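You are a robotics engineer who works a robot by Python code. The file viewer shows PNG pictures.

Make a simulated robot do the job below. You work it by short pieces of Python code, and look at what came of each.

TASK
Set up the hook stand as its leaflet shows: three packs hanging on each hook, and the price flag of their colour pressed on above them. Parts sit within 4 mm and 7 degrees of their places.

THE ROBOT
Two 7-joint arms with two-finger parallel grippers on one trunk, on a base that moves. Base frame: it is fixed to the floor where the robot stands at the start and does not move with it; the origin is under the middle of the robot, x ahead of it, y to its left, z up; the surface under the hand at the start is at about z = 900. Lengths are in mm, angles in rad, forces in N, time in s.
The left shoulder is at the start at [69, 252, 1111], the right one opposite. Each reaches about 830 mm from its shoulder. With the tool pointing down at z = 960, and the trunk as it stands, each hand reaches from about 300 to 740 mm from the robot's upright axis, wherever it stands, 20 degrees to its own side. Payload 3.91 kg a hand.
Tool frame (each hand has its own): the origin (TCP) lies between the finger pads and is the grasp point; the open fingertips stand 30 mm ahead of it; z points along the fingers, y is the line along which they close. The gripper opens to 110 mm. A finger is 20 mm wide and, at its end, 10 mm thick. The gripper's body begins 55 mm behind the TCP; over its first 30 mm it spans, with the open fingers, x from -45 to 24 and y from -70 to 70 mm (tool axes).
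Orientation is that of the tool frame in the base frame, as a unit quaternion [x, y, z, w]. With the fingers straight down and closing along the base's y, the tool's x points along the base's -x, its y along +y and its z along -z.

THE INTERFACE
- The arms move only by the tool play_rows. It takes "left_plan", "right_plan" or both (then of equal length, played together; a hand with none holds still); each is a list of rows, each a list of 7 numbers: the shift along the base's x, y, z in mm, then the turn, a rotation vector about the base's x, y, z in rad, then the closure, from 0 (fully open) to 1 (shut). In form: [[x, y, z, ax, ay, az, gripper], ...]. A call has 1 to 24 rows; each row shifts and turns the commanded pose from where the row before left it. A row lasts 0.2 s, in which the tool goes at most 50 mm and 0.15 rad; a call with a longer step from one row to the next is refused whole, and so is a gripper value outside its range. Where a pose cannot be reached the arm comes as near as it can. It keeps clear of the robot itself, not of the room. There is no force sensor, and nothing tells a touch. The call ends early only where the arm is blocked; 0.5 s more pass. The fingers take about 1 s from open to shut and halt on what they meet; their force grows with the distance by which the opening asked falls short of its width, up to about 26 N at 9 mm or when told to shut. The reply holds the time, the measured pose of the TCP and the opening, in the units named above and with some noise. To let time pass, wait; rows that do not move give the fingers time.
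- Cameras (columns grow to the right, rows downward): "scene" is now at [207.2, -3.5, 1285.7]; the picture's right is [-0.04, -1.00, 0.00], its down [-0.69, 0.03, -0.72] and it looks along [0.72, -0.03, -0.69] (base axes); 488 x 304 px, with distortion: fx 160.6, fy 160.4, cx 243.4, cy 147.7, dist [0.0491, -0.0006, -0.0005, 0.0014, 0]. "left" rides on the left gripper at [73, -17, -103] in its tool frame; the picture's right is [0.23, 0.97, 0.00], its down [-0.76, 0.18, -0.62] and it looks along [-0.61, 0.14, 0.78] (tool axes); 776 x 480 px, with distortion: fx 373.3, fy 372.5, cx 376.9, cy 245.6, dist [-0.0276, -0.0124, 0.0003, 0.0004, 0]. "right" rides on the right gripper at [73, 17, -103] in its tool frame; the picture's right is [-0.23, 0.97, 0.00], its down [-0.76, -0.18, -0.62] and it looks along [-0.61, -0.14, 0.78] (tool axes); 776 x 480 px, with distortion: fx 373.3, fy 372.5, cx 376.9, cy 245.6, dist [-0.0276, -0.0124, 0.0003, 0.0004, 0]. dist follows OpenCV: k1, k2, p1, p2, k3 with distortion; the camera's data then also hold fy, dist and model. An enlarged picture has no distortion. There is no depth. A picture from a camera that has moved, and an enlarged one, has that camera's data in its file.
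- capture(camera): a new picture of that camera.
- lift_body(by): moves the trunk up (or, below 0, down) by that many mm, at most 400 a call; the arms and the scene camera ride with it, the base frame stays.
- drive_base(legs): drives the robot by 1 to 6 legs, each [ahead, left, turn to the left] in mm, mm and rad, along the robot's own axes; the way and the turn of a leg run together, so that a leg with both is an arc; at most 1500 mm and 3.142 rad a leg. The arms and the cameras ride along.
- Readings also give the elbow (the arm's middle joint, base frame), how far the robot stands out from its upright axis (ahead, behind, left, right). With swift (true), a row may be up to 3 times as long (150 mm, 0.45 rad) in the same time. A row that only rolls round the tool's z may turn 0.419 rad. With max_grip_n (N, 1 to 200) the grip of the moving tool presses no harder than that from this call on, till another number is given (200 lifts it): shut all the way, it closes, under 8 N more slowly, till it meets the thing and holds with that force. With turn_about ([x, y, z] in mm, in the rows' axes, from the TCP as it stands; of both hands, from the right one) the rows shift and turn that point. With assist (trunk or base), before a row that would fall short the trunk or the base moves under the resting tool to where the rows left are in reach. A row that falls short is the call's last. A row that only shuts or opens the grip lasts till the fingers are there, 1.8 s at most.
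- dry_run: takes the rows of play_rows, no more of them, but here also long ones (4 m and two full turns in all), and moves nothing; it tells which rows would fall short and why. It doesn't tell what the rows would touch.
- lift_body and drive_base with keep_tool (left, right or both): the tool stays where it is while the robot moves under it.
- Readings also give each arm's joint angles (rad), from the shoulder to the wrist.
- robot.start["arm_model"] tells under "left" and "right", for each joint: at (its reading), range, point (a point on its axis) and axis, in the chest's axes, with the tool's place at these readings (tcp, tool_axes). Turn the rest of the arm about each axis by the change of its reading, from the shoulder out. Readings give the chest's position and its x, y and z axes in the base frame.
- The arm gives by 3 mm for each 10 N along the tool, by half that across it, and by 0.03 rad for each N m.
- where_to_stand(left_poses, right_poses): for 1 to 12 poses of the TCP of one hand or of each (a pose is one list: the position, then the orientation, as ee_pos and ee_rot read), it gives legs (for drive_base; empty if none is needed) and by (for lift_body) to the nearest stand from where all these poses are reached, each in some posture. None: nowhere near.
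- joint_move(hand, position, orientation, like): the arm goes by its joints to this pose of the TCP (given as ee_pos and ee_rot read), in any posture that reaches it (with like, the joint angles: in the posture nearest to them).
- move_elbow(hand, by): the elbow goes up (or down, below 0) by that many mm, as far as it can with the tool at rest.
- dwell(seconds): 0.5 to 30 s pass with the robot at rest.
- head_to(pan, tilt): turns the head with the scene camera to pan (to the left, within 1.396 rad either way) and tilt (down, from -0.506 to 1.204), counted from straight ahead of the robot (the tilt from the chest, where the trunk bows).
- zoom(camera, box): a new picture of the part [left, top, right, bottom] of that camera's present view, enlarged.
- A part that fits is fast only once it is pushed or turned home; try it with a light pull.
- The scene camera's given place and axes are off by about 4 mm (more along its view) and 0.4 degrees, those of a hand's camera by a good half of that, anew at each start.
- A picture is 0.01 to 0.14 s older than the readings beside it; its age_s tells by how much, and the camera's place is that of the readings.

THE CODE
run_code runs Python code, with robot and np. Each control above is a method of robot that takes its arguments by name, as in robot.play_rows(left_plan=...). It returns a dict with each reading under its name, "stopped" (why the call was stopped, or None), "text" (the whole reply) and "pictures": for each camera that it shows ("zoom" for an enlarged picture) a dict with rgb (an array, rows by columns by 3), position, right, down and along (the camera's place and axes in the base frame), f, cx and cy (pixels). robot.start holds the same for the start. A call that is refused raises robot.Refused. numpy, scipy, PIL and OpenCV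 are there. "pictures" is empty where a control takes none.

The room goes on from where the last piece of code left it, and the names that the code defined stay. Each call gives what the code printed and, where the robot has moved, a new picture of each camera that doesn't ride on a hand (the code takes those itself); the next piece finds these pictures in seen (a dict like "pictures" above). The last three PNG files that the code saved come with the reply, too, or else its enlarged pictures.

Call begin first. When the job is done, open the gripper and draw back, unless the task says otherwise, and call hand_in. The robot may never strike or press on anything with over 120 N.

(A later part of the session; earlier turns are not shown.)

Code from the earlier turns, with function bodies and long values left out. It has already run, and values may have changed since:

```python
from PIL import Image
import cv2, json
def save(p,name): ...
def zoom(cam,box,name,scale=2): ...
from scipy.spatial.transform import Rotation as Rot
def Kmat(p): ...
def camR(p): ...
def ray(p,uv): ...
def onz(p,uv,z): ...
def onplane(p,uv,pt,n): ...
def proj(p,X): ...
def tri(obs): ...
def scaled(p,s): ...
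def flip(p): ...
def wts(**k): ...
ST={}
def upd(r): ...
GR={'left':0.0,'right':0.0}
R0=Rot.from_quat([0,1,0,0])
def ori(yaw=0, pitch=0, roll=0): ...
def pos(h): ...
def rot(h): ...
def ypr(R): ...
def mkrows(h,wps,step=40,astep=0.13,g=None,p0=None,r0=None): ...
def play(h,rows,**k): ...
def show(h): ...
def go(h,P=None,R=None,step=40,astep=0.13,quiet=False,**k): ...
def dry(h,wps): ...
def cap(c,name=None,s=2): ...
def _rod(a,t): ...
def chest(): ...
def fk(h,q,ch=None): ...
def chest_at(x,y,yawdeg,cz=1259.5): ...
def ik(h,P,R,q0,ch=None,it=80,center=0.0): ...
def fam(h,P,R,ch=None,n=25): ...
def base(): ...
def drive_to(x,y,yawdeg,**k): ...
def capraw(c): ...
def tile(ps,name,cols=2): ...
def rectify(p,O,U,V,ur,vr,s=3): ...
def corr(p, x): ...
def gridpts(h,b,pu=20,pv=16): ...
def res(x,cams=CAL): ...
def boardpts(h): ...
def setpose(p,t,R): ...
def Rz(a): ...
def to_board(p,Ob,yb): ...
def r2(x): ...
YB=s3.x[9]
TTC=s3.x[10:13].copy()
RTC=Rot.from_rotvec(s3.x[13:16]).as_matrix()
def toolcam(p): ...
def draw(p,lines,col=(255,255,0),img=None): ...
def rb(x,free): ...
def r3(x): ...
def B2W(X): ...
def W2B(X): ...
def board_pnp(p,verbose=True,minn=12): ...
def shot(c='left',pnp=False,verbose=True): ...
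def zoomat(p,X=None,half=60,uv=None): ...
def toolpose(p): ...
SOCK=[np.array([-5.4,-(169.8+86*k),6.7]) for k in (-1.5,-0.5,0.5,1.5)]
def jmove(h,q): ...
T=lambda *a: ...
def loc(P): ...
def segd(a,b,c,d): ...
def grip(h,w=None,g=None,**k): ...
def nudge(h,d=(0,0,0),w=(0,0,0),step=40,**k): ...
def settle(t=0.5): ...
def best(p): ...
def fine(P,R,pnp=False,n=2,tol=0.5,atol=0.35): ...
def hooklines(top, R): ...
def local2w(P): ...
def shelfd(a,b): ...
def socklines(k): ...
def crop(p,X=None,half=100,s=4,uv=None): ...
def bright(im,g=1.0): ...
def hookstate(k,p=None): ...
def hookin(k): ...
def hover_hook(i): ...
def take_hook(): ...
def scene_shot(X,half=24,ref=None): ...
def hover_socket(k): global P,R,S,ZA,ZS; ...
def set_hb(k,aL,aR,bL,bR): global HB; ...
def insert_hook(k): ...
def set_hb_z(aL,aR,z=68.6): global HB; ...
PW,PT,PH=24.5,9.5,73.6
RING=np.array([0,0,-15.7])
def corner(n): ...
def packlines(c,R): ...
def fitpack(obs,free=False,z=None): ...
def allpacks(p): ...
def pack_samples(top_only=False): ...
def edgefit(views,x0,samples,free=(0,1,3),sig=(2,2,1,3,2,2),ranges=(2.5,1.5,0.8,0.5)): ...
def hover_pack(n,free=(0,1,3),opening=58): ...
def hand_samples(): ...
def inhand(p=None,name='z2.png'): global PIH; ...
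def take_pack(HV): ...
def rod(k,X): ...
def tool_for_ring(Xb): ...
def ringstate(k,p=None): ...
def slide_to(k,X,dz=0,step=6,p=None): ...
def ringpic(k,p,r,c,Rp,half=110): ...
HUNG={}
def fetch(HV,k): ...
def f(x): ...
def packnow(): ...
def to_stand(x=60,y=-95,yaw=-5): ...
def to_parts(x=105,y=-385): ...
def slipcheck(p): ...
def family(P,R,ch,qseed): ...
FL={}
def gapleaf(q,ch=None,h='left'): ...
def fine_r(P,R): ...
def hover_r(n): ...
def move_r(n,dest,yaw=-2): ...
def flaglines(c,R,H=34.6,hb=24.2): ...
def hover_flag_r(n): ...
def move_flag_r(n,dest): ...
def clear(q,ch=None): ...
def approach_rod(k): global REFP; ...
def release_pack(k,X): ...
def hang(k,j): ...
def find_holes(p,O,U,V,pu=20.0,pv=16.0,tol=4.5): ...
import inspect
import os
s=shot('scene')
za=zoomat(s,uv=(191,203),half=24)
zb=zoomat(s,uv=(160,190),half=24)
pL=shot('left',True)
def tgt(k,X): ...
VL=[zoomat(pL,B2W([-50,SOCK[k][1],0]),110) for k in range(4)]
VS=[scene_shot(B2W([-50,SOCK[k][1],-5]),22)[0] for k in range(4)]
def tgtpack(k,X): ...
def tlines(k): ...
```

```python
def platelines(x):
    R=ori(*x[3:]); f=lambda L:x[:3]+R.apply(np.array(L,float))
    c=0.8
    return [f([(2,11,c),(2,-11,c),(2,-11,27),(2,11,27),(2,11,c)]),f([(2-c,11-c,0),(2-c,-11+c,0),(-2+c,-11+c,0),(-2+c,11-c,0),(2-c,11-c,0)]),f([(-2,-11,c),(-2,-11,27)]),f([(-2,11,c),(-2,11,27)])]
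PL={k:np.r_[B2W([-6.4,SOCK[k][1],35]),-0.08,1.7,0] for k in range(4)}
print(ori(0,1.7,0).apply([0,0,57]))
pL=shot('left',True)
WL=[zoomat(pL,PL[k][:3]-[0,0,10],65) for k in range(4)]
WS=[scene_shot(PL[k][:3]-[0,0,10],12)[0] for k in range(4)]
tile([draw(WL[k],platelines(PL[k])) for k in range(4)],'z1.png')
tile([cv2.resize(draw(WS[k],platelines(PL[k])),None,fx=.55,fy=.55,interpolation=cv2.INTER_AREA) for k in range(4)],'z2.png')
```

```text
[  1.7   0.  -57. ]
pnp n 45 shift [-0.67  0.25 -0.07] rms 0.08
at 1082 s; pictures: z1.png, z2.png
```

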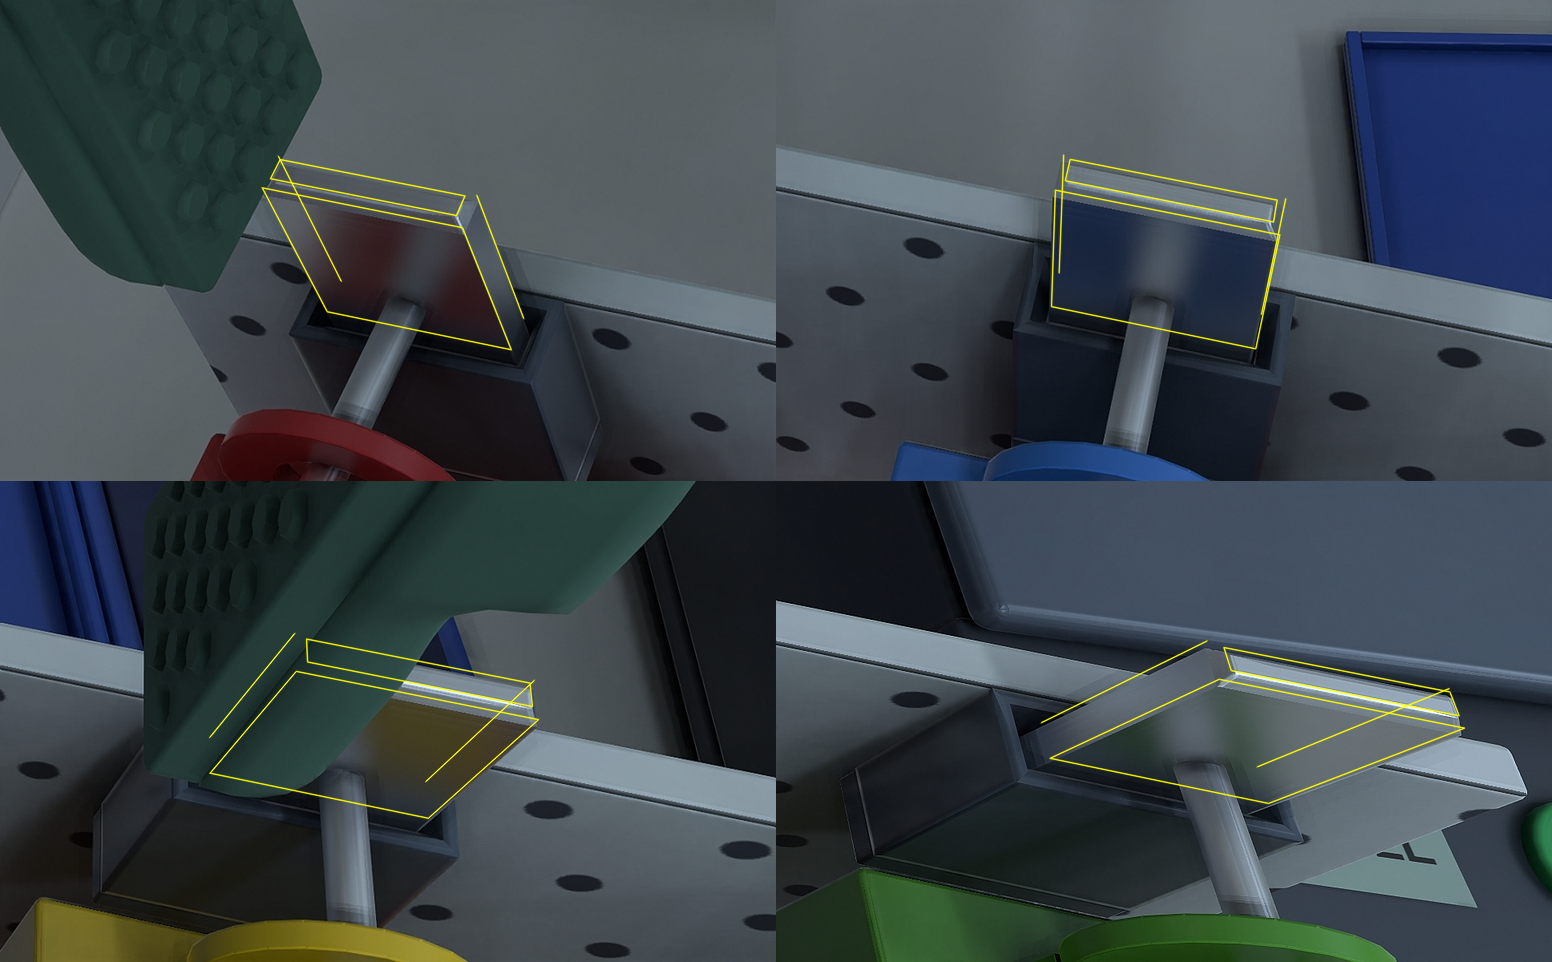

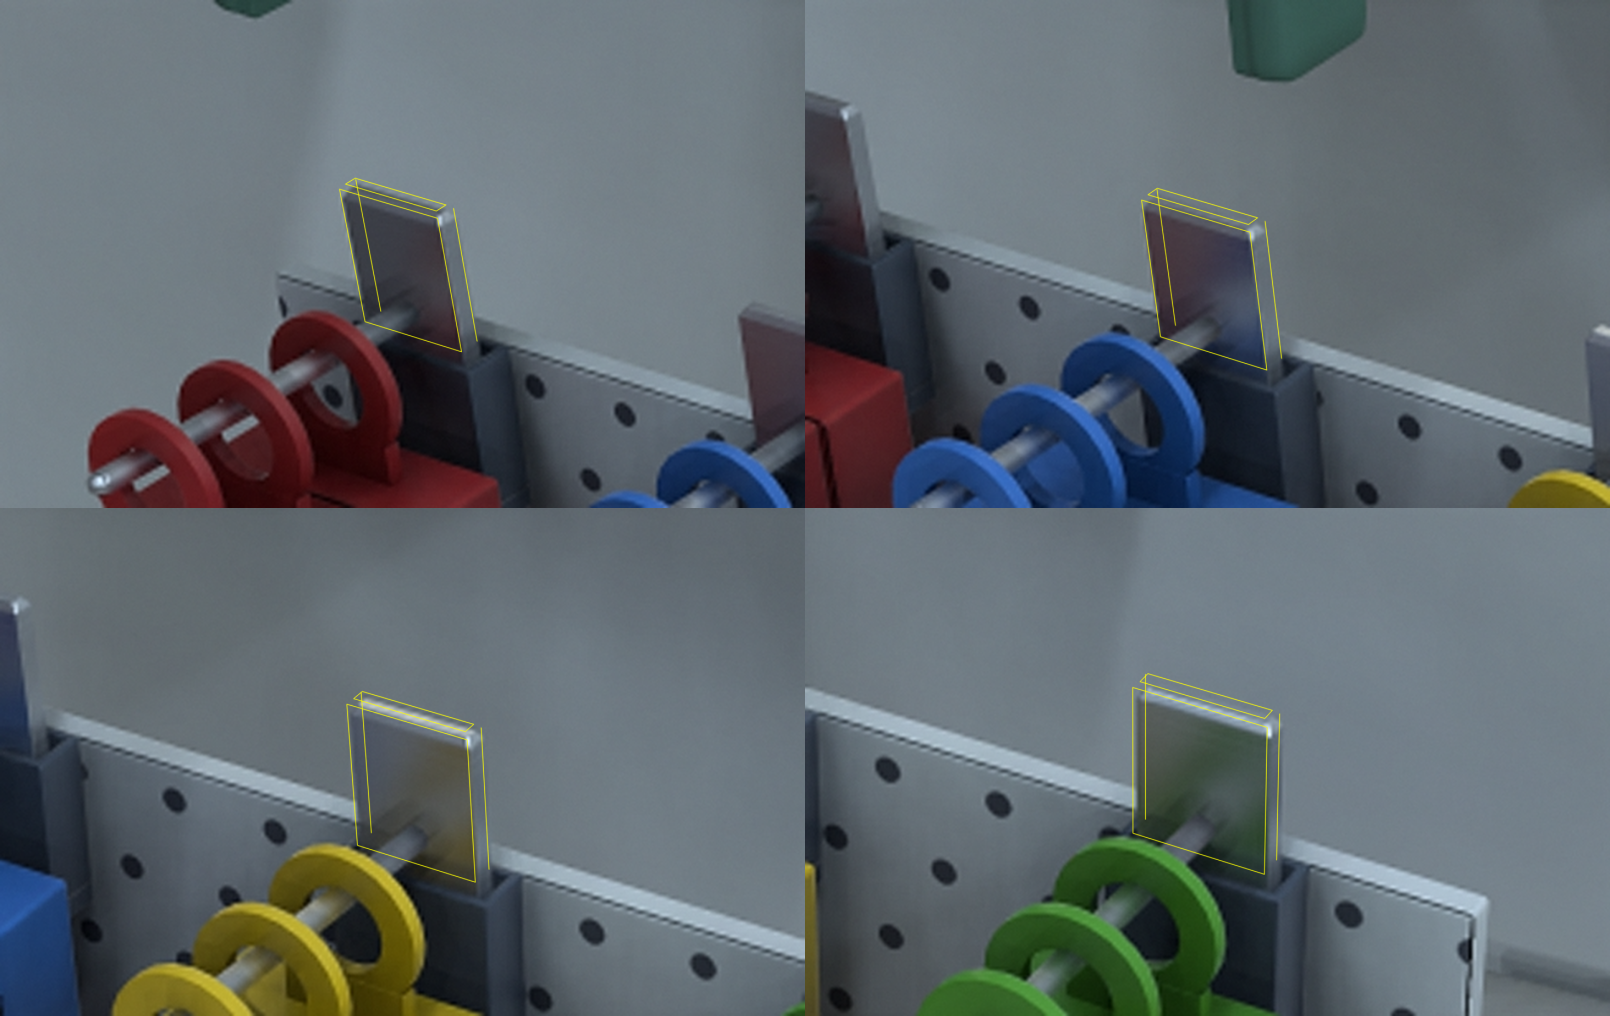

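```python
for k in range(4): PL[k][:3]=B2W([-6.5,SOCK[k][1],34.2])
to_parts(105,-425); print(clear(ST['left_joint angles']))
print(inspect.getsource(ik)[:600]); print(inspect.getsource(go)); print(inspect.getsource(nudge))
```

```text
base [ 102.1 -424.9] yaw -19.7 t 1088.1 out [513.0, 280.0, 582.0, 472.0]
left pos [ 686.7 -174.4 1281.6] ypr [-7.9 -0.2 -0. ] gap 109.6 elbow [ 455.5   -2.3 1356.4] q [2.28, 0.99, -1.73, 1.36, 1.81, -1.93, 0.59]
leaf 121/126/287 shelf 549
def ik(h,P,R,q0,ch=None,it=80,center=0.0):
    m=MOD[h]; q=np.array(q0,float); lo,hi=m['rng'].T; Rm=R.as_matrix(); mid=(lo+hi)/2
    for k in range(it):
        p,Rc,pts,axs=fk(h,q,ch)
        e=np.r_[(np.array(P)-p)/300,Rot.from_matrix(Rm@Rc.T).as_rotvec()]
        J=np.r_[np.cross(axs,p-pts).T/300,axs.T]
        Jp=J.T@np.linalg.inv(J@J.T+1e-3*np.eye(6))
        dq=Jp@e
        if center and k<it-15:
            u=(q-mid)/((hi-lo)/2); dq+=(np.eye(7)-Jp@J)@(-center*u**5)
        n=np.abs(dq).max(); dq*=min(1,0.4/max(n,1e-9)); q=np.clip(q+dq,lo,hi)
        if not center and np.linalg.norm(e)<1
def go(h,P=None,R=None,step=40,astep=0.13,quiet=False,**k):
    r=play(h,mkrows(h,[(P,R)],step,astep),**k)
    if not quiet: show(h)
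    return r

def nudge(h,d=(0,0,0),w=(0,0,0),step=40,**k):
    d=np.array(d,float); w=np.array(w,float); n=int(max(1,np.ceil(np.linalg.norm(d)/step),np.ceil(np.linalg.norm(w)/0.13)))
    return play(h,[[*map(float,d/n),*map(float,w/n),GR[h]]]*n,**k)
at 1089 s; pictures: scene
```

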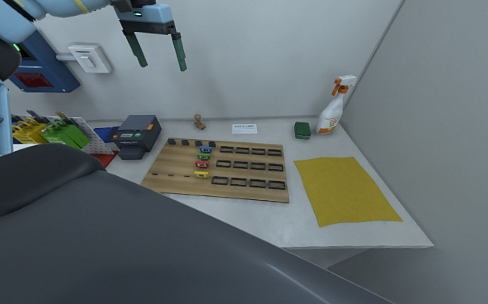

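```python
def predict(P,R):
    q=np.array(ST['left_joint angles']); P0=pos('left'); Ra=rot('left'); out=[]
    for t in np.linspace(0,1,9)[1:]:
        r=ik('left',P0+(np.array(P)-P0)*t,Rot.from_rotvec((R*Ra.inv()).as_rotvec()*t)*Ra,q); q=np.array(r[0] if isinstance(r,tuple) else r); out.append(gapleaf(q).tolist())
    return out,np.round(q,2)
x=FL['G']; Rf=ori(*x[3:])
GR['left']=1-60/110
go('left',[x[0],x[1],1150],Rf); print(clear(ST['left_joint angles']))
print(predict([x[0],x[1],955],Rf))
```

```text
left pos [ 627.1 -242.9 1149.4] ypr [-2.1  0.1  0.3] gap 73.6 elbow [ 455.6   14.  1314.7] q [2.11, 1.08, -1.79, 1.82, 1.76, -1.64, 1.04]
leaf 85/84/224 shelf 532
([[77, 75, 221], [70, 67, 221], [62, 60, 221], [55, 52, 222], [47, 44, 226], [40, 35, 232], [32, 27, 240], [23, 18, 249]], array([ 1.8,  1.1, -1.9,  1.8,  1.5, -1.2,  1.1]))
at 1091 s; pictures: scene
```

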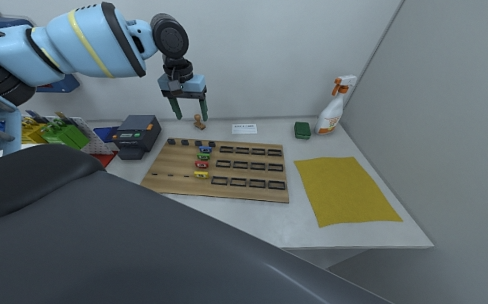

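```python
r=upd(robot.move_elbow(hand='left',by=45)); show('left'); print(r['stopped'],clear(ST['left_joint angles']))
print(predict([x[0],x[1],955],Rf))
```

```text
left pos [ 628.3 -242.7 1150.1] ypr [-1.9 -0.1  0.2] gap 59.9 elbow [ 445.1    3.7 1362.5] q [2.38, 1.0, -2.18, 1.81, 1.89, -1.47, 0.99]
None leaf 127/132/224 shelf 540
([[121, 124, 222], [113, 115, 222], [106, 106, 222], [99, 97, 222], [91, 88, 226], [84, 79, 232], [76, 71, 240], [68, 63, 249]], array([ 2. ,  0.9, -2.3,  1.8,  1.6, -1.1,  1.1]))
at 1092 s; pictures: scene
```

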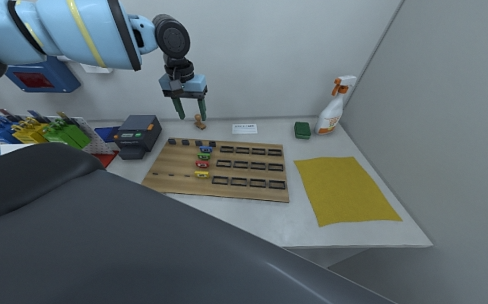

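```python
FW,FT,FH,FB,SW=24.5,4.6,34.6,24.2,13.75
def flag_samples(hand=False):
    S_=[]
    def seg(a,b,ts):
        a,b=np.array(a,float),np.array(b,float)
        for t in ts: S_.append((a+(b-a)*t,(b-a)/np.linalg.norm(b-a)))
    seg((FT,FW,0),(FT,-FW,0),np.linspace(.12,.88,12)); seg((-FT,FW,0),(-FT,-FW,0),np.linspace(.12,.88,12))
    if not hand:
        for s in (1,-1):
            seg((FT,s*FW,0),(-FT,s*FW,0),np.linspace(.2,.8,5)); seg((FT,s*FW,0),(FT,s*FW,FB),np.linspace(.15,.85,6))
    for s in (1,-1):
        seg((FT,s*FW,FB),(FT,s*SW,FB),np.linspace(.2,.8,4))
        seg((FT,s*SW,FB),(FT,s*SW,FH),np.linspace(.3,.8,4))
    seg((FT,SW,FH),(FT,-SW,FH),np.linspace(.1,.9,8))
    return S_
FOFF=np.array([0,-0.5,-10.])
def hover_flag(n,opening=60):
    x=FL[n]; R=ori(*x[3:]); G=x[:3]+R.apply(FOFF); up=np.array([0,0,1.])
    GR['left']=1-opening/110
    go('left',np.r_[G[:2],1080],R,quiet=True); print(clear(ST['left_joint angles'])); go('left',G+up*45,R,quiet=True)
    p=fine(G+up*45,R,n=1); P0,R0_=best(p); q=setpose(p,P0+R0_.apply(TTC),R0_.as_matrix()@RTC)
    z=zoomat(q,x[:3]+[0,0,-12],110); x2,e=edgefit([z],x,flag_samples(),(0,1,3),sig=(3,3,1,3,2,2),ranges=(3,2,1.2,.6))
    with np.printoptions(precision=2): print(n,'fit',x2,'change',x2-x,'res %.2f'%e)
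    FL[n]=x2; R2=ori(*x2[3:]); G2=x2[:3]+R2.apply(FOFF)
    Image.fromarray(np.vstack([z['rgb'],draw(z,flaglines(x2[:3],R2))])).save('z1.png'); show('left')
    return G2-P0,(R2*R0_.inv()).as_rotvec(),up
HV=hover_flag('G'); print(HV)
```

```text
leaf 101/99/222 shelf 538
fine: err [-0.41  1.15 -1.07] ang [ 0.08  0.21 -0.06] pnp None clear leaf 65/61/234 shelf 543
G fit [ 629.59 -241.7   945.5    -2.45    0.      0.  ] change [-0.31  0.55  0.   -0.45  0.    0.  ] res 0.15
left pos [ 630.1 -241.6  999.3] ypr [-2.2 -0.2  0.1] gap 59.9 elbow [ 468.9    1.7 1291.4] q [2.03, 1.02, -2.15, 1.82, 1.65, -1.22, 1.05]
(array([  0.1,  -0.6, -43.9]), array([-0., -0., -0.]), array([0., 0., 1.]))
at 1096 s; pictures: scene, z1.png
```

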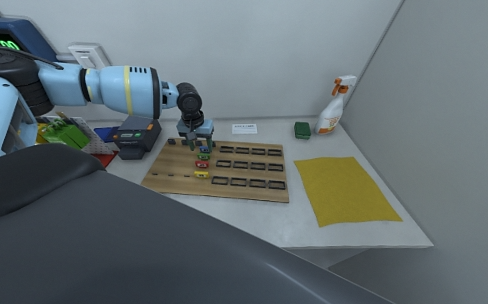

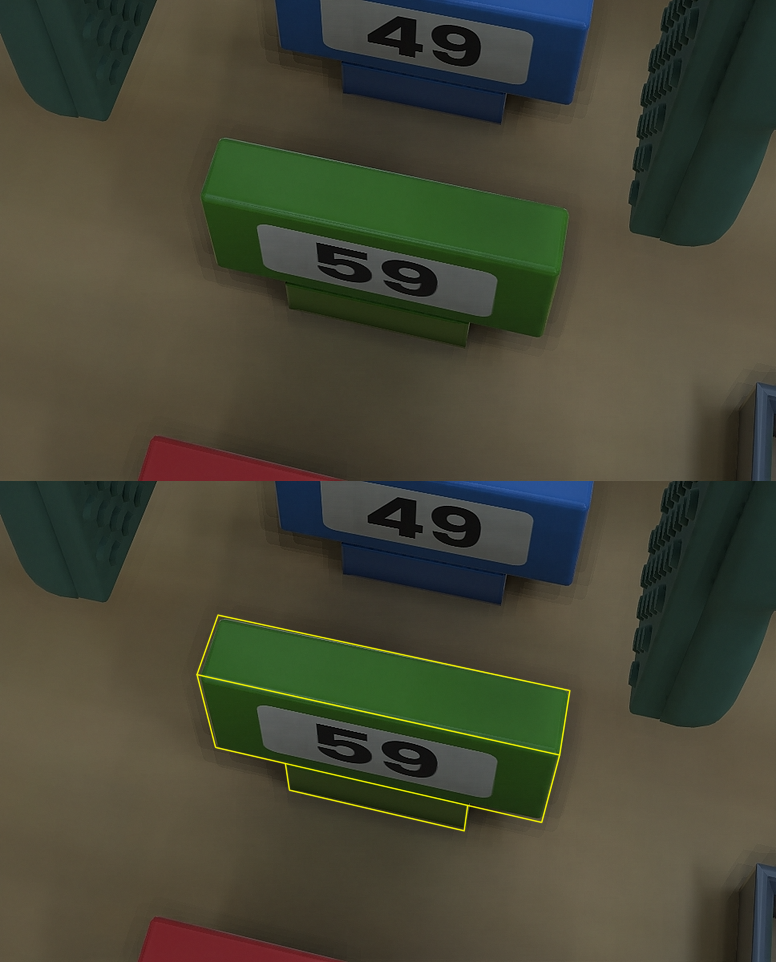

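```python
def flag_inhand(p=None,name='z2.png',verbose=True):
    global FIH
    p=shot('left') if p is None else p
    q=setpose(p,R0.apply(TTC),R0.as_matrix()@RTC)
    z=zoomat(q,R0.apply([0,0,25]),120); x0=np.r_[R0.apply(-FOFF),0,0,0]
    x,e=edgefit([z],x0,flag_samples(True),(0,1,2,3,4,5),sig=(1.5,.5,1,1,2,1))
    with np.printoptions(precision=2): print('in hand',x,'change',x-x0,'res %.2f'%e)
    FIH=(R0.inv().apply(x[:3]),R0.inv()*ori(*x[3:]))
    im=draw(z,flaglines(x[:3],ori(*x[3:])))
    if name: Image.fromarray(np.vstack([z['rgb'],im])).save(name)
    return z
def take_flag(HV):
    d,w,up=HV
    nudge('left',d+up*40,w); nudge('left',-up*40,step=10); settle(); print('clear',clear(ST['left_joint angles']),pos('left'))
    grip('left',g=1,max_grip_n=12); print('gap',ST['left_finger_gap'])
    nudge('left',[0,0,15],step=5); grip('left',g=1,max_grip_n=200); print('gap',ST['left_finger_gap']); nudge('left',[0,0,100],step=30); settle(); show('left'); return flag_inhand()
ZF=take_flag(HV)
```

```text
clear leaf 49/44/249 shelf 549 [ 629.5 -242.7  957.6]
gap 49.2
gap 49.0
left pos [ 629.5 -242.1 1071.2] ypr [-2.6  0.2  0.1] gap 49.0 elbow [ 459.    11.7 1314.1] q [2.15, 1.06, -2.07, 1.85, 1.72, -1.39, 1.03]
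in hand [  0.77   0.25 -12.53   0.49   0.88  -0.14] change [ 0.77 -0.25 -2.53  0.49  0.88 -0.14] res 0.08
at 1103 s; pictures: scene, z2.png
```

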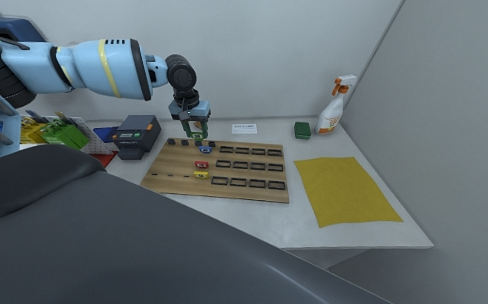

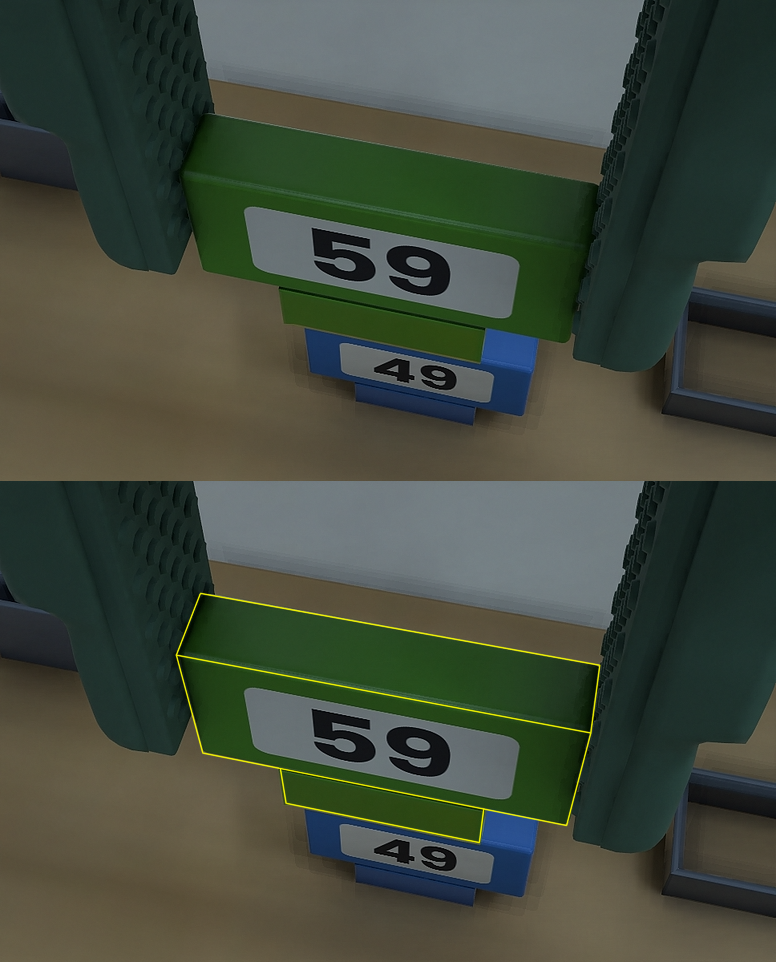

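```python
to_stand(); print(clear(ST['left_joint angles']))
def flag_tool(k,dz,dx=0,dy=0,pitch=1.7):
    # tool pose that puts the stub's bottom centre dz above plate top k
    Rf_=ori(-0.08,pitch,0); B=PL[k][:3]+[dx,dy,0]-Rf_.apply([0,0,dz]); top=B-Rf_.apply([0,0,FH])
    R=Rf_*FIH[1].inv(); return top-R.apply(FIH[0]),R
def flagnow(P,R):
    Rf_=R*FIH[1]; top=P+R.apply(FIH[0]); return top,Rf_,top+Rf_.apply([0,0,FH])
P,R=flag_tool(3,40); print(P,ypr(R),predict(P,R))
```

```text
base [ 60.  -99.4] yaw -5.2 t 1110.2 out [507.0, 280.0, 587.0, 472.0]
left pos [ 555.3  294.6 1279.8] ypr [ 6.9  0.3 -0. ] gap 49.0 elbow [ 281.   404.5 1370.1] q [2.41, 1.0, -1.92, 1.4, 1.88, -1.86, 0.59]
leaf 181/176/196 shelf 219
[ 629.9  185.8 1208.2] [-0.6  0.8  0.1] ([[177, 173, 193], [173, 168, 190], [169, 164, 185], [164, 160, 180], [160, 155, 174], [155, 151, 170], [150, 146, 166], [145, 141, 162]], array([ 2.2,  0.7, -1.9,  1.3,  1.9, -1.6,  0.6]))
at 1111 s; pictures: scene
```

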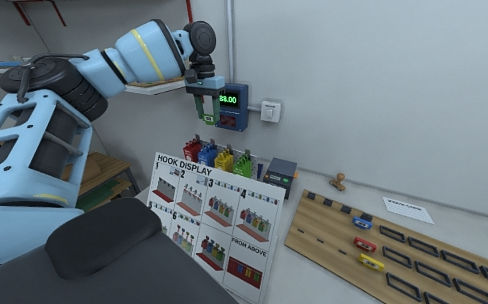

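```python
def flagstate(k,p=None,pics=True):
    p=shot('left',True,False) if p is None else p; P,R=best(p); top,Rf_,B=flagnow(P,R)
    with np.printoptions(precision=2): print('stub bottom rel plate top',B-PL[k][:3],'flag ypr',ypr(Rf_),'pnp',p['pnp'],'gap',ST['left_finger_gap'],'reading',pos('left'))
    if pics:
        q=setpose(p,P+R.apply(TTC),R.as_matrix()@RTC)
        a=zoomat(q,PL[k][:3]+[0,0,8],90); b=scene_shot(PL[k][:3]+[0,0,14],18)[0]; b=scaled(b,0.53) if False else b
        L=flaglines(top,Rf_)+platelines(PL[k])
        rs=lambda im:cv2.resize(im,(776,480),interpolation=cv2.INTER_AREA)
        tile([a['rgb'],rs(b['rgb']),draw(a,L),rs(draw(b,L))],'z1.png')
        p['views']=(a,b)
    return p
P,R=flag_tool(3,40); go('left',P+[0,0,20],R,quiet=True); P,R=flag_tool(3,20); go('left',P,R,quiet=True)
p=fine(P,R,pnp=True); p=flagstate(3)
```

```text
fine: err [-0.85 -0.64  1.08] ang [ 0.05  0.05 -0.05] pnp True clear leaf 133/128/146 shelf 265
stub bottom rel plate top [-1.51 -0.59 21.12] flag ypr [-0.13  1.65  0.05] pnp True gap 49.0 reading [ 629.8  184.7 1189.6]
Traceback (most recent call last):
  File "code134", line 13, in <module>
    p=fine(P,R,pnp=True); p=flagstate(3)
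                            ~~~~~~~~~^^^
  File "code134", line 9, in flagstate
    tile([a['rgb'],rs(b['rgb']),draw(a,L),rs(draw(b,L))],'z1.png')
    ~~~~^^^^^^^^^^^^^^^^^^^^^^^^^^^^^^^^^^^^^^^^^^^^^^^^^^^^^^^^^^
  File "code18", line 15, in tile
    Image.fromarray(np.vstack([np.hstack(ims[i:i+cols]) for i in range(0,len(ims),cols)])).save(name)
                               ~~~~~~~~~^^^^^^^^^^^^^^^
ValueError: all the input array dimensions except for the concatenation axis must match exactly, but along dimension 0, the array at index 0 has size 481 and the array at index 1 has size 480
at 1118 s; pictures: scene, 1771_zoom.png, 1773_zoom.png, 1774_zoom.png
```

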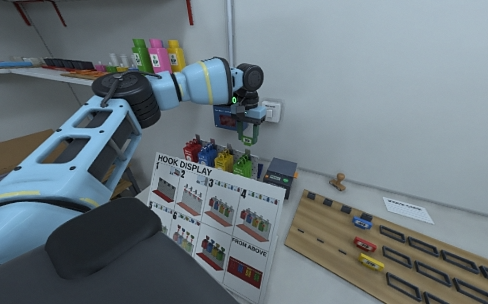

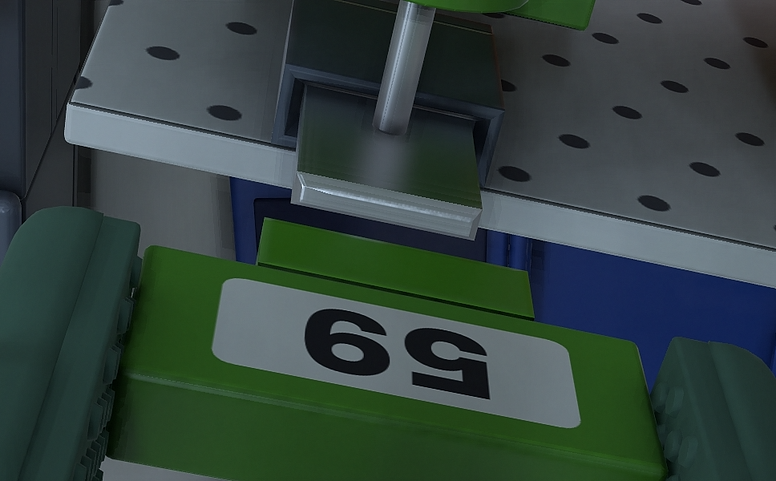

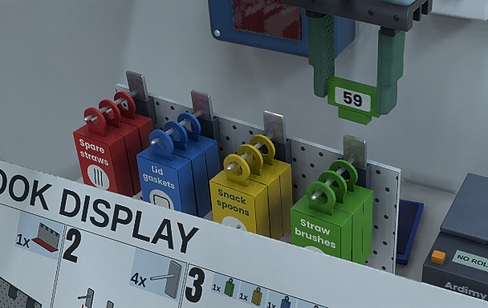

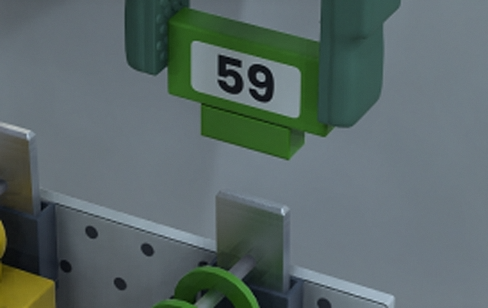

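```python
def flagstate(k,p=None,pics=True):
    p=shot('left',True,False) if p is None else p; P,R=best(p); top,Rf_,B=flagnow(P,R); p['d']=B-PL[k][:3]
    with np.printoptions(precision=2): print('stub bottom rel plate top',p['d'],'flag ypr',ypr(Rf_),'pnp',p['pnp'],'gap',ST['left_finger_gap'],'reading',pos('left'))
    if pics:
        q=setpose(p,P+R.apply(TTC),R.as_matrix()@RTC)
        a=zoomat(q,PL[k][:3]+[0,0,8],90); b=scene_shot(PL[k][:3]+[0,0,12],18)[0]
        L=flaglines(top,Rf_)+platelines(PL[k])
        rs=lambda im:cv2.resize(im,(776,480),interpolation=cv2.INTER_AREA)
        tile([rs(a['rgb']),rs(b['rgb']),rs(draw(a,L)),rs(draw(b,L))],'z1.png')
        p['views']=(a,b)
    return p
settle(); p=flagstate(3,pics=False); d=p['d']
nudge('left',[-d[0],-d[1],5-d[2]],step=6); settle(); p=flagstate(3)
```

```text
stub bottom rel plate top [-1.49 -0.58 21.05] flag ypr [-0.12  1.65  0.06] pnp True gap 49.0 reading [ 629.8  184.7 1189.6]
stub bottom rel plate top [ 0.68 -0.13  4.75] flag ypr [-0.12  1.65  0.04] pnp True gap 49.0 reading [ 630.8  185.5 1172.8]
at 1120 s; pictures: scene, z1.png
```

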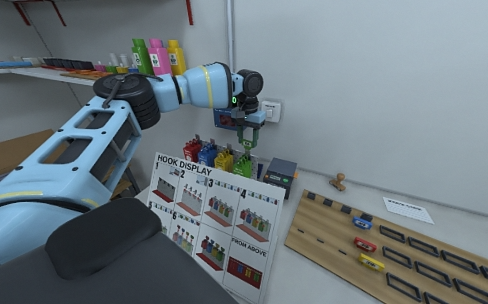

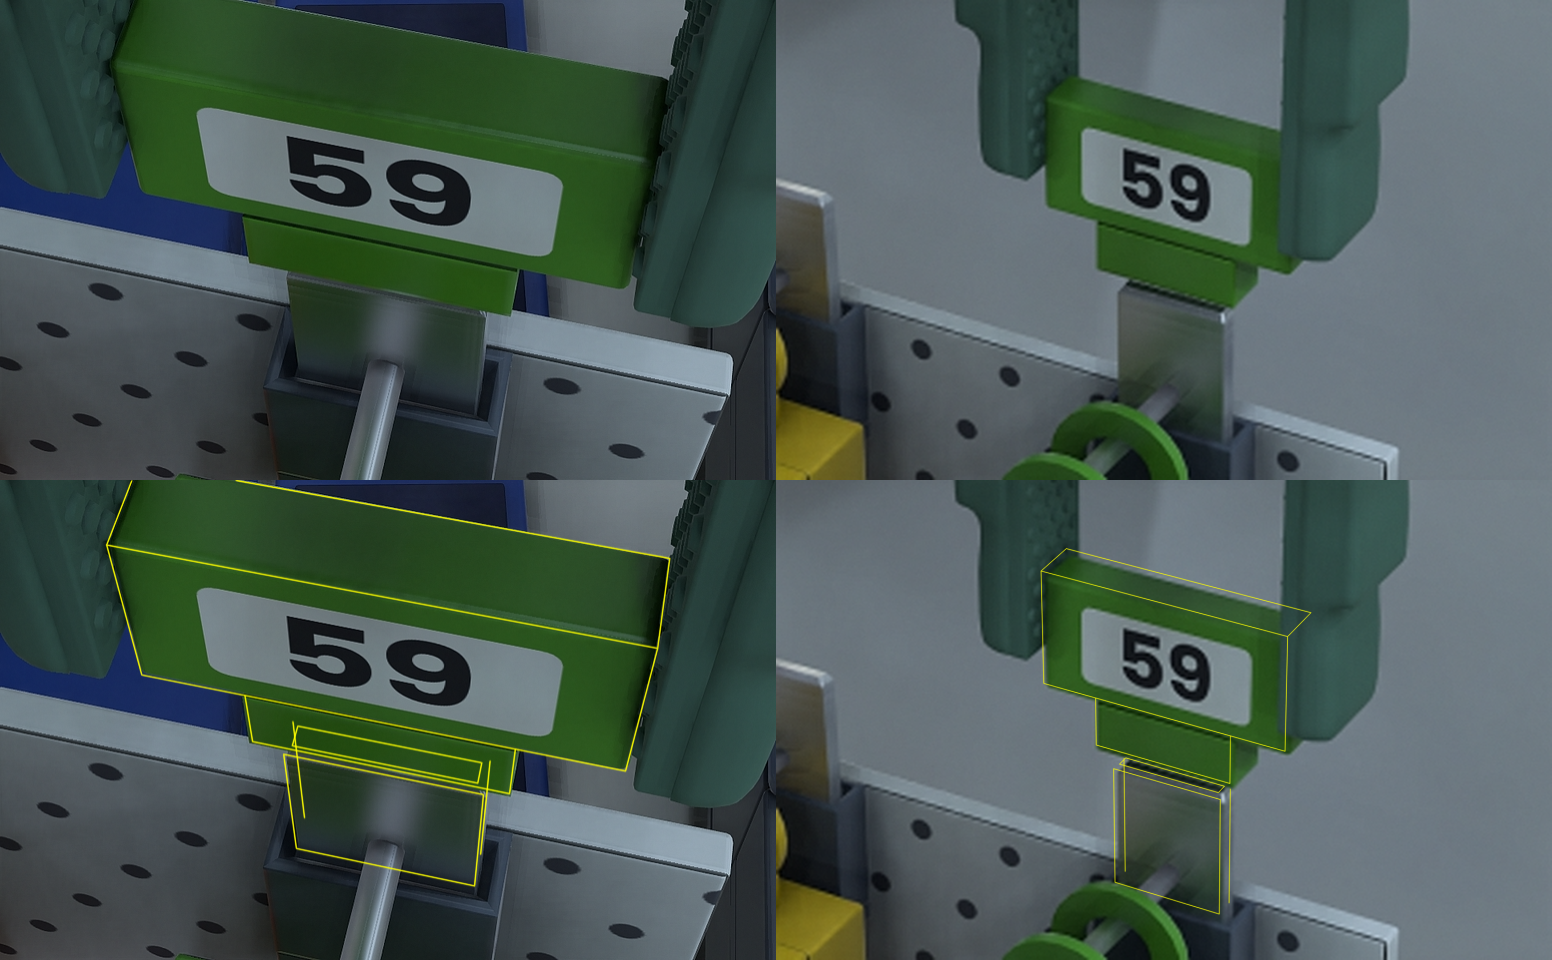

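```python
nudge('left',[-0.9,-0.2,-2]); settle(); p=flagstate(3,pics=False)
for i in range(3):
    nudge('left',[0,0,-2]); settle(); p=flagstate(3,pics=(i==2))
_=flag_inhand(p,name=None) if False else None
```

```text
stub bottom rel plate top [-0.19 -0.73  3.31] flag ypr [-0.12  1.66  0.06] pnp True gap 49.0 reading [ 630.8  185.4 1170.3]
stub bottom rel plate top [-0.15 -0.65  1.15] flag ypr [-0.12  1.65  0.06] pnp True gap 49.0 reading [ 631.   186.3 1170. ]
stub bottom rel plate top [-0.65  0.29 -1.24] flag ypr [-0.12  1.64  0.04] pnp True gap 49.0 reading [ 630.9  186.1 1166.3]
stub bottom rel plate top [-0.22 -0.71 -3.27] flag ypr [-0.14  1.64  0.04] pnp True gap 49.0 reading [ 629.8  184.8 1164.5]
at 1124 s; pictures: scene, z1.png
```

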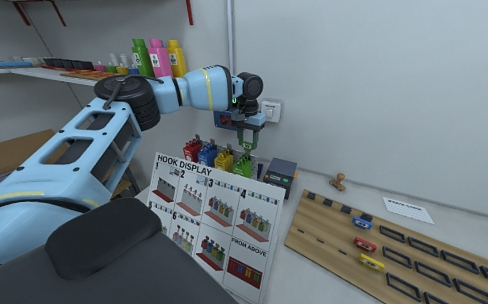

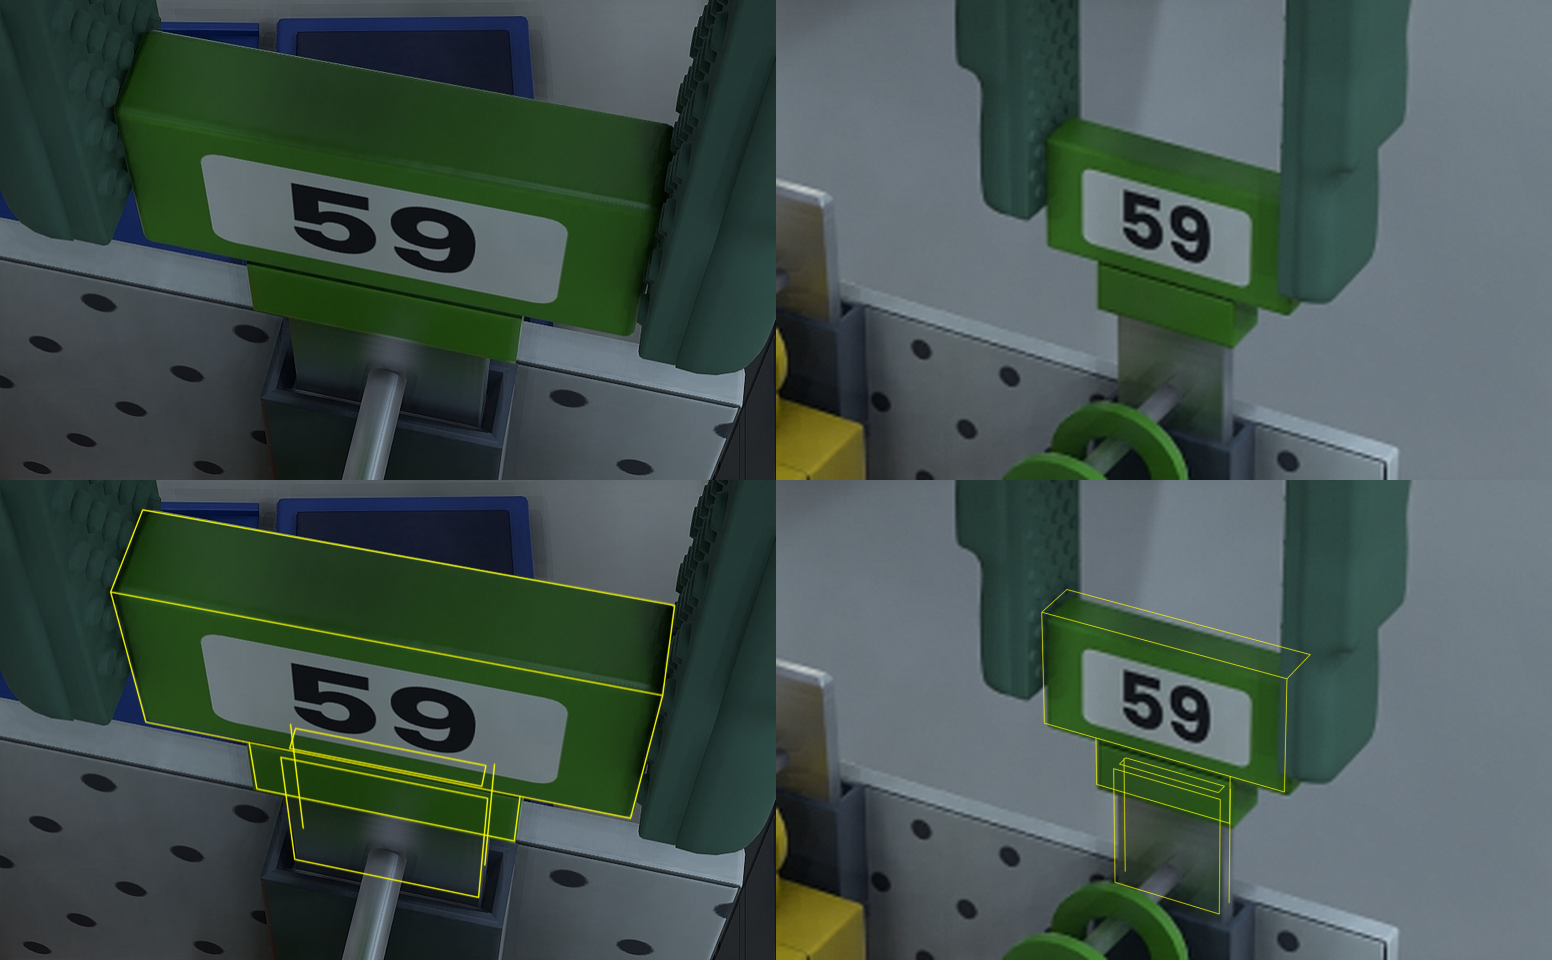

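```python
def inhand_now(p):
    q=setpose(p,R0.apply(TTC),R0.as_matrix()@RTC); z=zoomat(q,R0.apply([0,0,25]),120)
    x0=np.r_[R0.apply(FIH[0]),ypr(R0*FIH[1])]
    x,e=edgefit([z],x0,flag_samples(True),(0,2,4),sig=(1.5,.5,3,1,3,1)); return x-x0
for i in range(4):
    nudge('left',[0.06,0,-2]); settle(); p=flagstate(3,pics=(i==3)); print('   slip',inhand_now(p))
```

```text
stub bottom rel plate top [-0.2  -0.63 -5.41] flag ypr [-0.13  1.64  0.05] pnp True gap 49.0 reading [ 631.   186.  1162.8]
   slip [-0.3  0.   0.8  0.   0.   0. ]
stub bottom rel plate top [-0.08 -0.37 -7.57] flag ypr [-0.14  1.6   0.04] pnp True gap 49.0 reading [ 630.4  186.4 1161.3]
   slip [-0.4  0.   0.9  0.   0.1  0. ]
stub bottom rel plate top [-0.18 -0.33 -8.81] flag ypr [-0.13  1.64  0.02] pnp True gap 49.0 reading [ 630.9  186.2 1160.9]
   slip [-0.4  0.   0.9  0.   0.   0. ]
stub bottom rel plate top [ 0.35 -0.48 -8.7 ] flag ypr [-0.13  1.96  0.01] pnp True gap 49.0 reading [ 631.1  186.  1160.9]
   slip [-0.4  0.   0.9  0.   0.1  0. ]
at 1128 s; pictures: scene, z1.png
```

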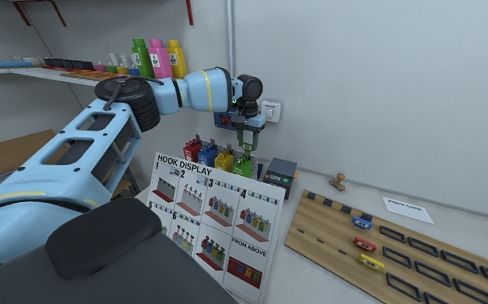

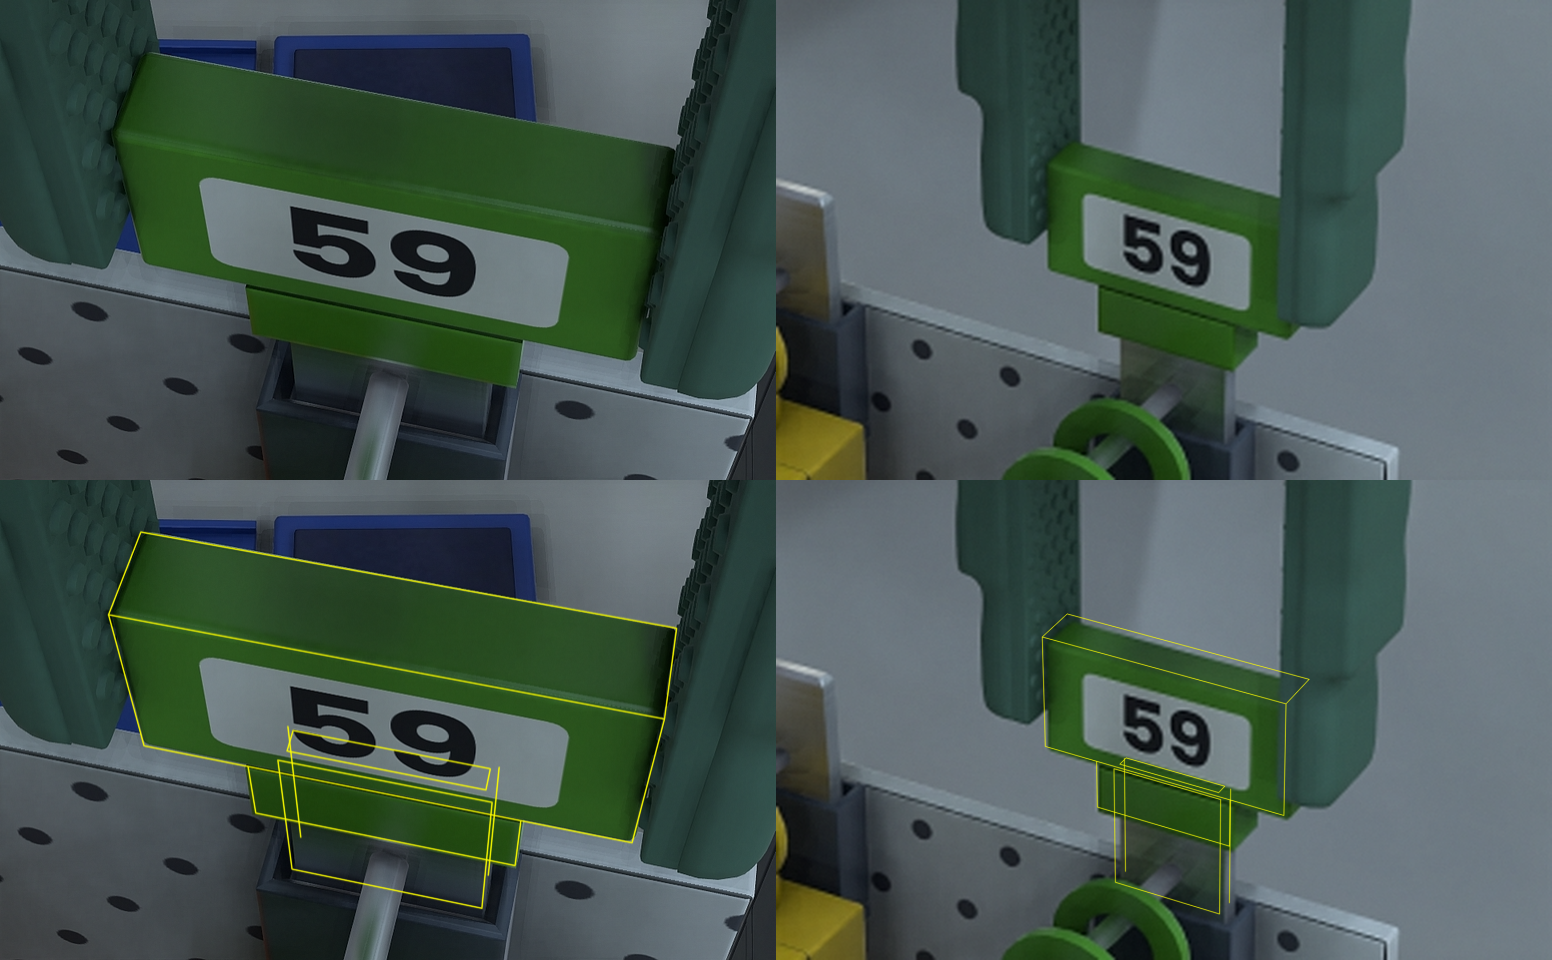

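```python
for i in range(2):
    nudge('left',[0,0,-2]); settle(); p=flagstate(3,pics=(i==1)); print('   slip',inhand_now(p))
```

```text
stub bottom rel plate top [ 0.37 -0.53 -8.76] flag ypr [-0.11  1.93  0.04] pnp True gap 49.0 reading [ 631.2  185.9 1160.9]
   slip [-0.4  0.   0.8  0.   0.1  0. ]
stub bottom rel plate top [ 0.31 -0.56 -8.78] flag ypr [-0.1   2.    0.07] pnp True gap 49.0 reading [ 631.1  185.9 1160.9]
   slip [-0.4  0.   0.8  0.   0.1  0. ]
at 1129 s; pictures: scene, z1.png
```

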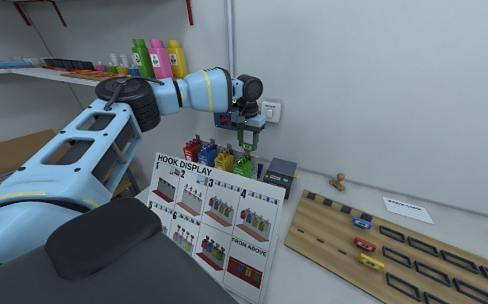

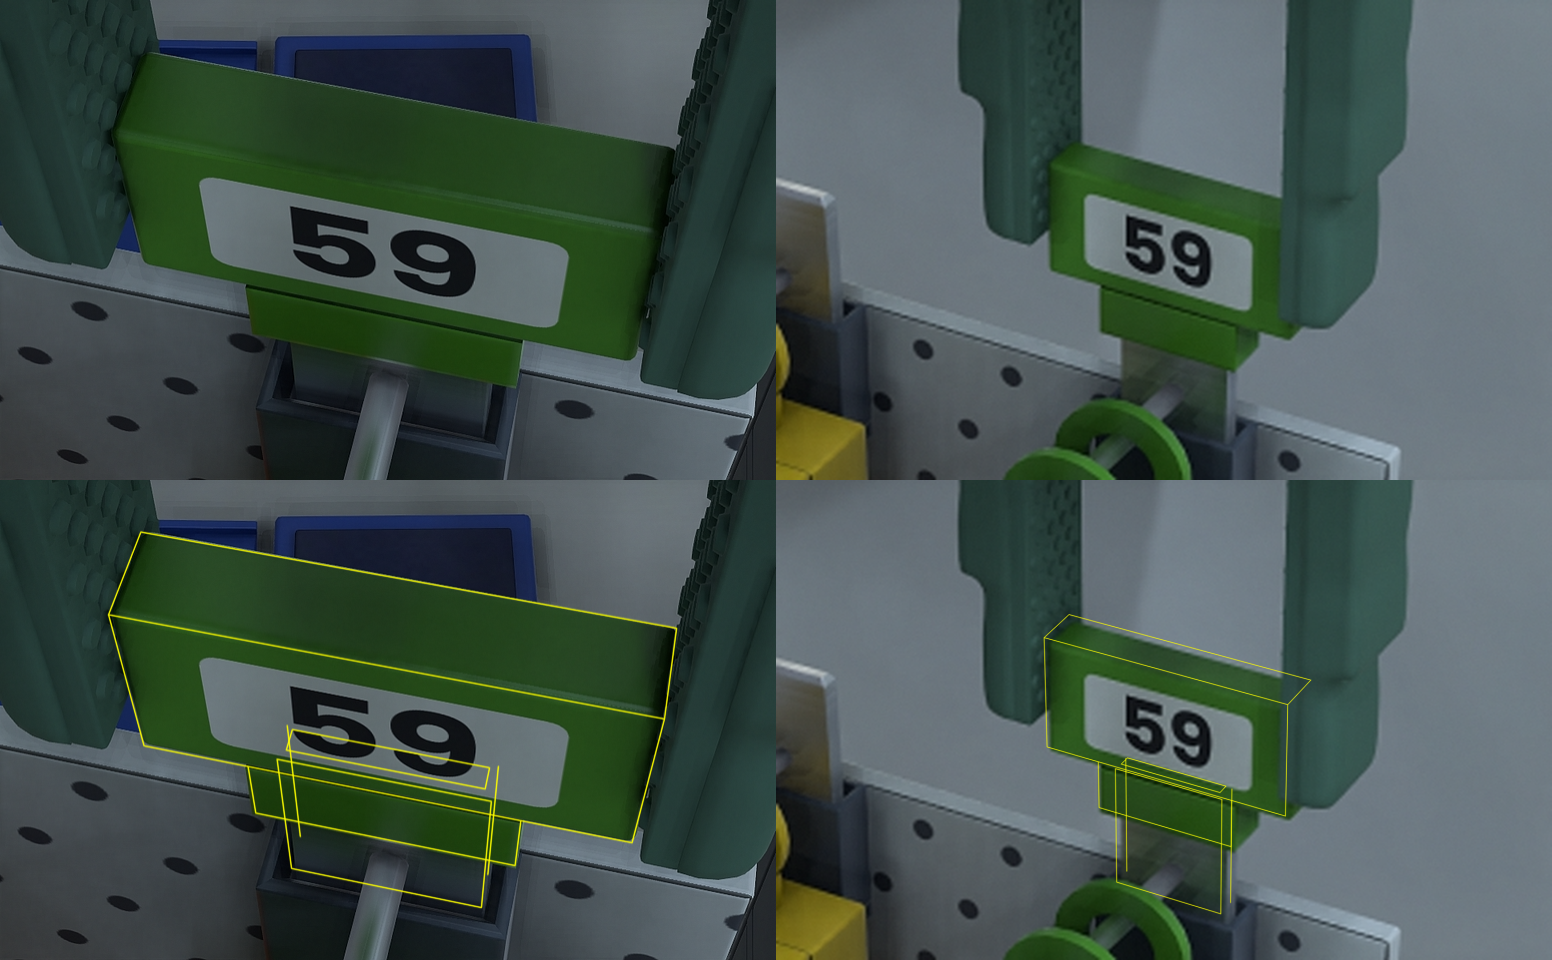

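```python
A0=p['views']
nudge('left',[0,0,6.5],step=3.5); settle(); p=flagstate(3,pics=False)
nudge('left',[0,0,1.5]); settle(); p=flagstate(3,pics=False)
nudge('left',[0,0,1.5]); settle(); p=flagstate(3); A1=p['views']; print('   slip',inhand_now(p))
rs=lambda im:cv2.resize(im,(776,480),interpolation=cv2.INTER_AREA)
tile([rs(A0[0]['rgb']),rs(A0[1]['rgb']),rs(A1[0]['rgb']),rs(A1[1]['rgb'])],'z1.png')
```

```text
stub bottom rel plate top [ 0.13  0.32 -8.74] flag ypr [-0.12  1.79 -0.01] pnp True gap 49.0 reading [ 630.6  186.9 1158.7]
stub bottom rel plate top [ 0.18  0.33 -7.71] flag ypr [-0.13  1.71  0.01] pnp True gap 49.0 reading [ 630.5  186.4 1161. ]
stub bottom rel plate top [ 0.12 -0.06 -6.12] flag ypr [-0.13  1.72  0.05] pnp True gap 49.0 reading [ 631.3  186.1 1162.1]
   slip [-0.5  0.   0.9  0.   0.1  0. ]
at 1133 s; pictures: scene, z1.png
```

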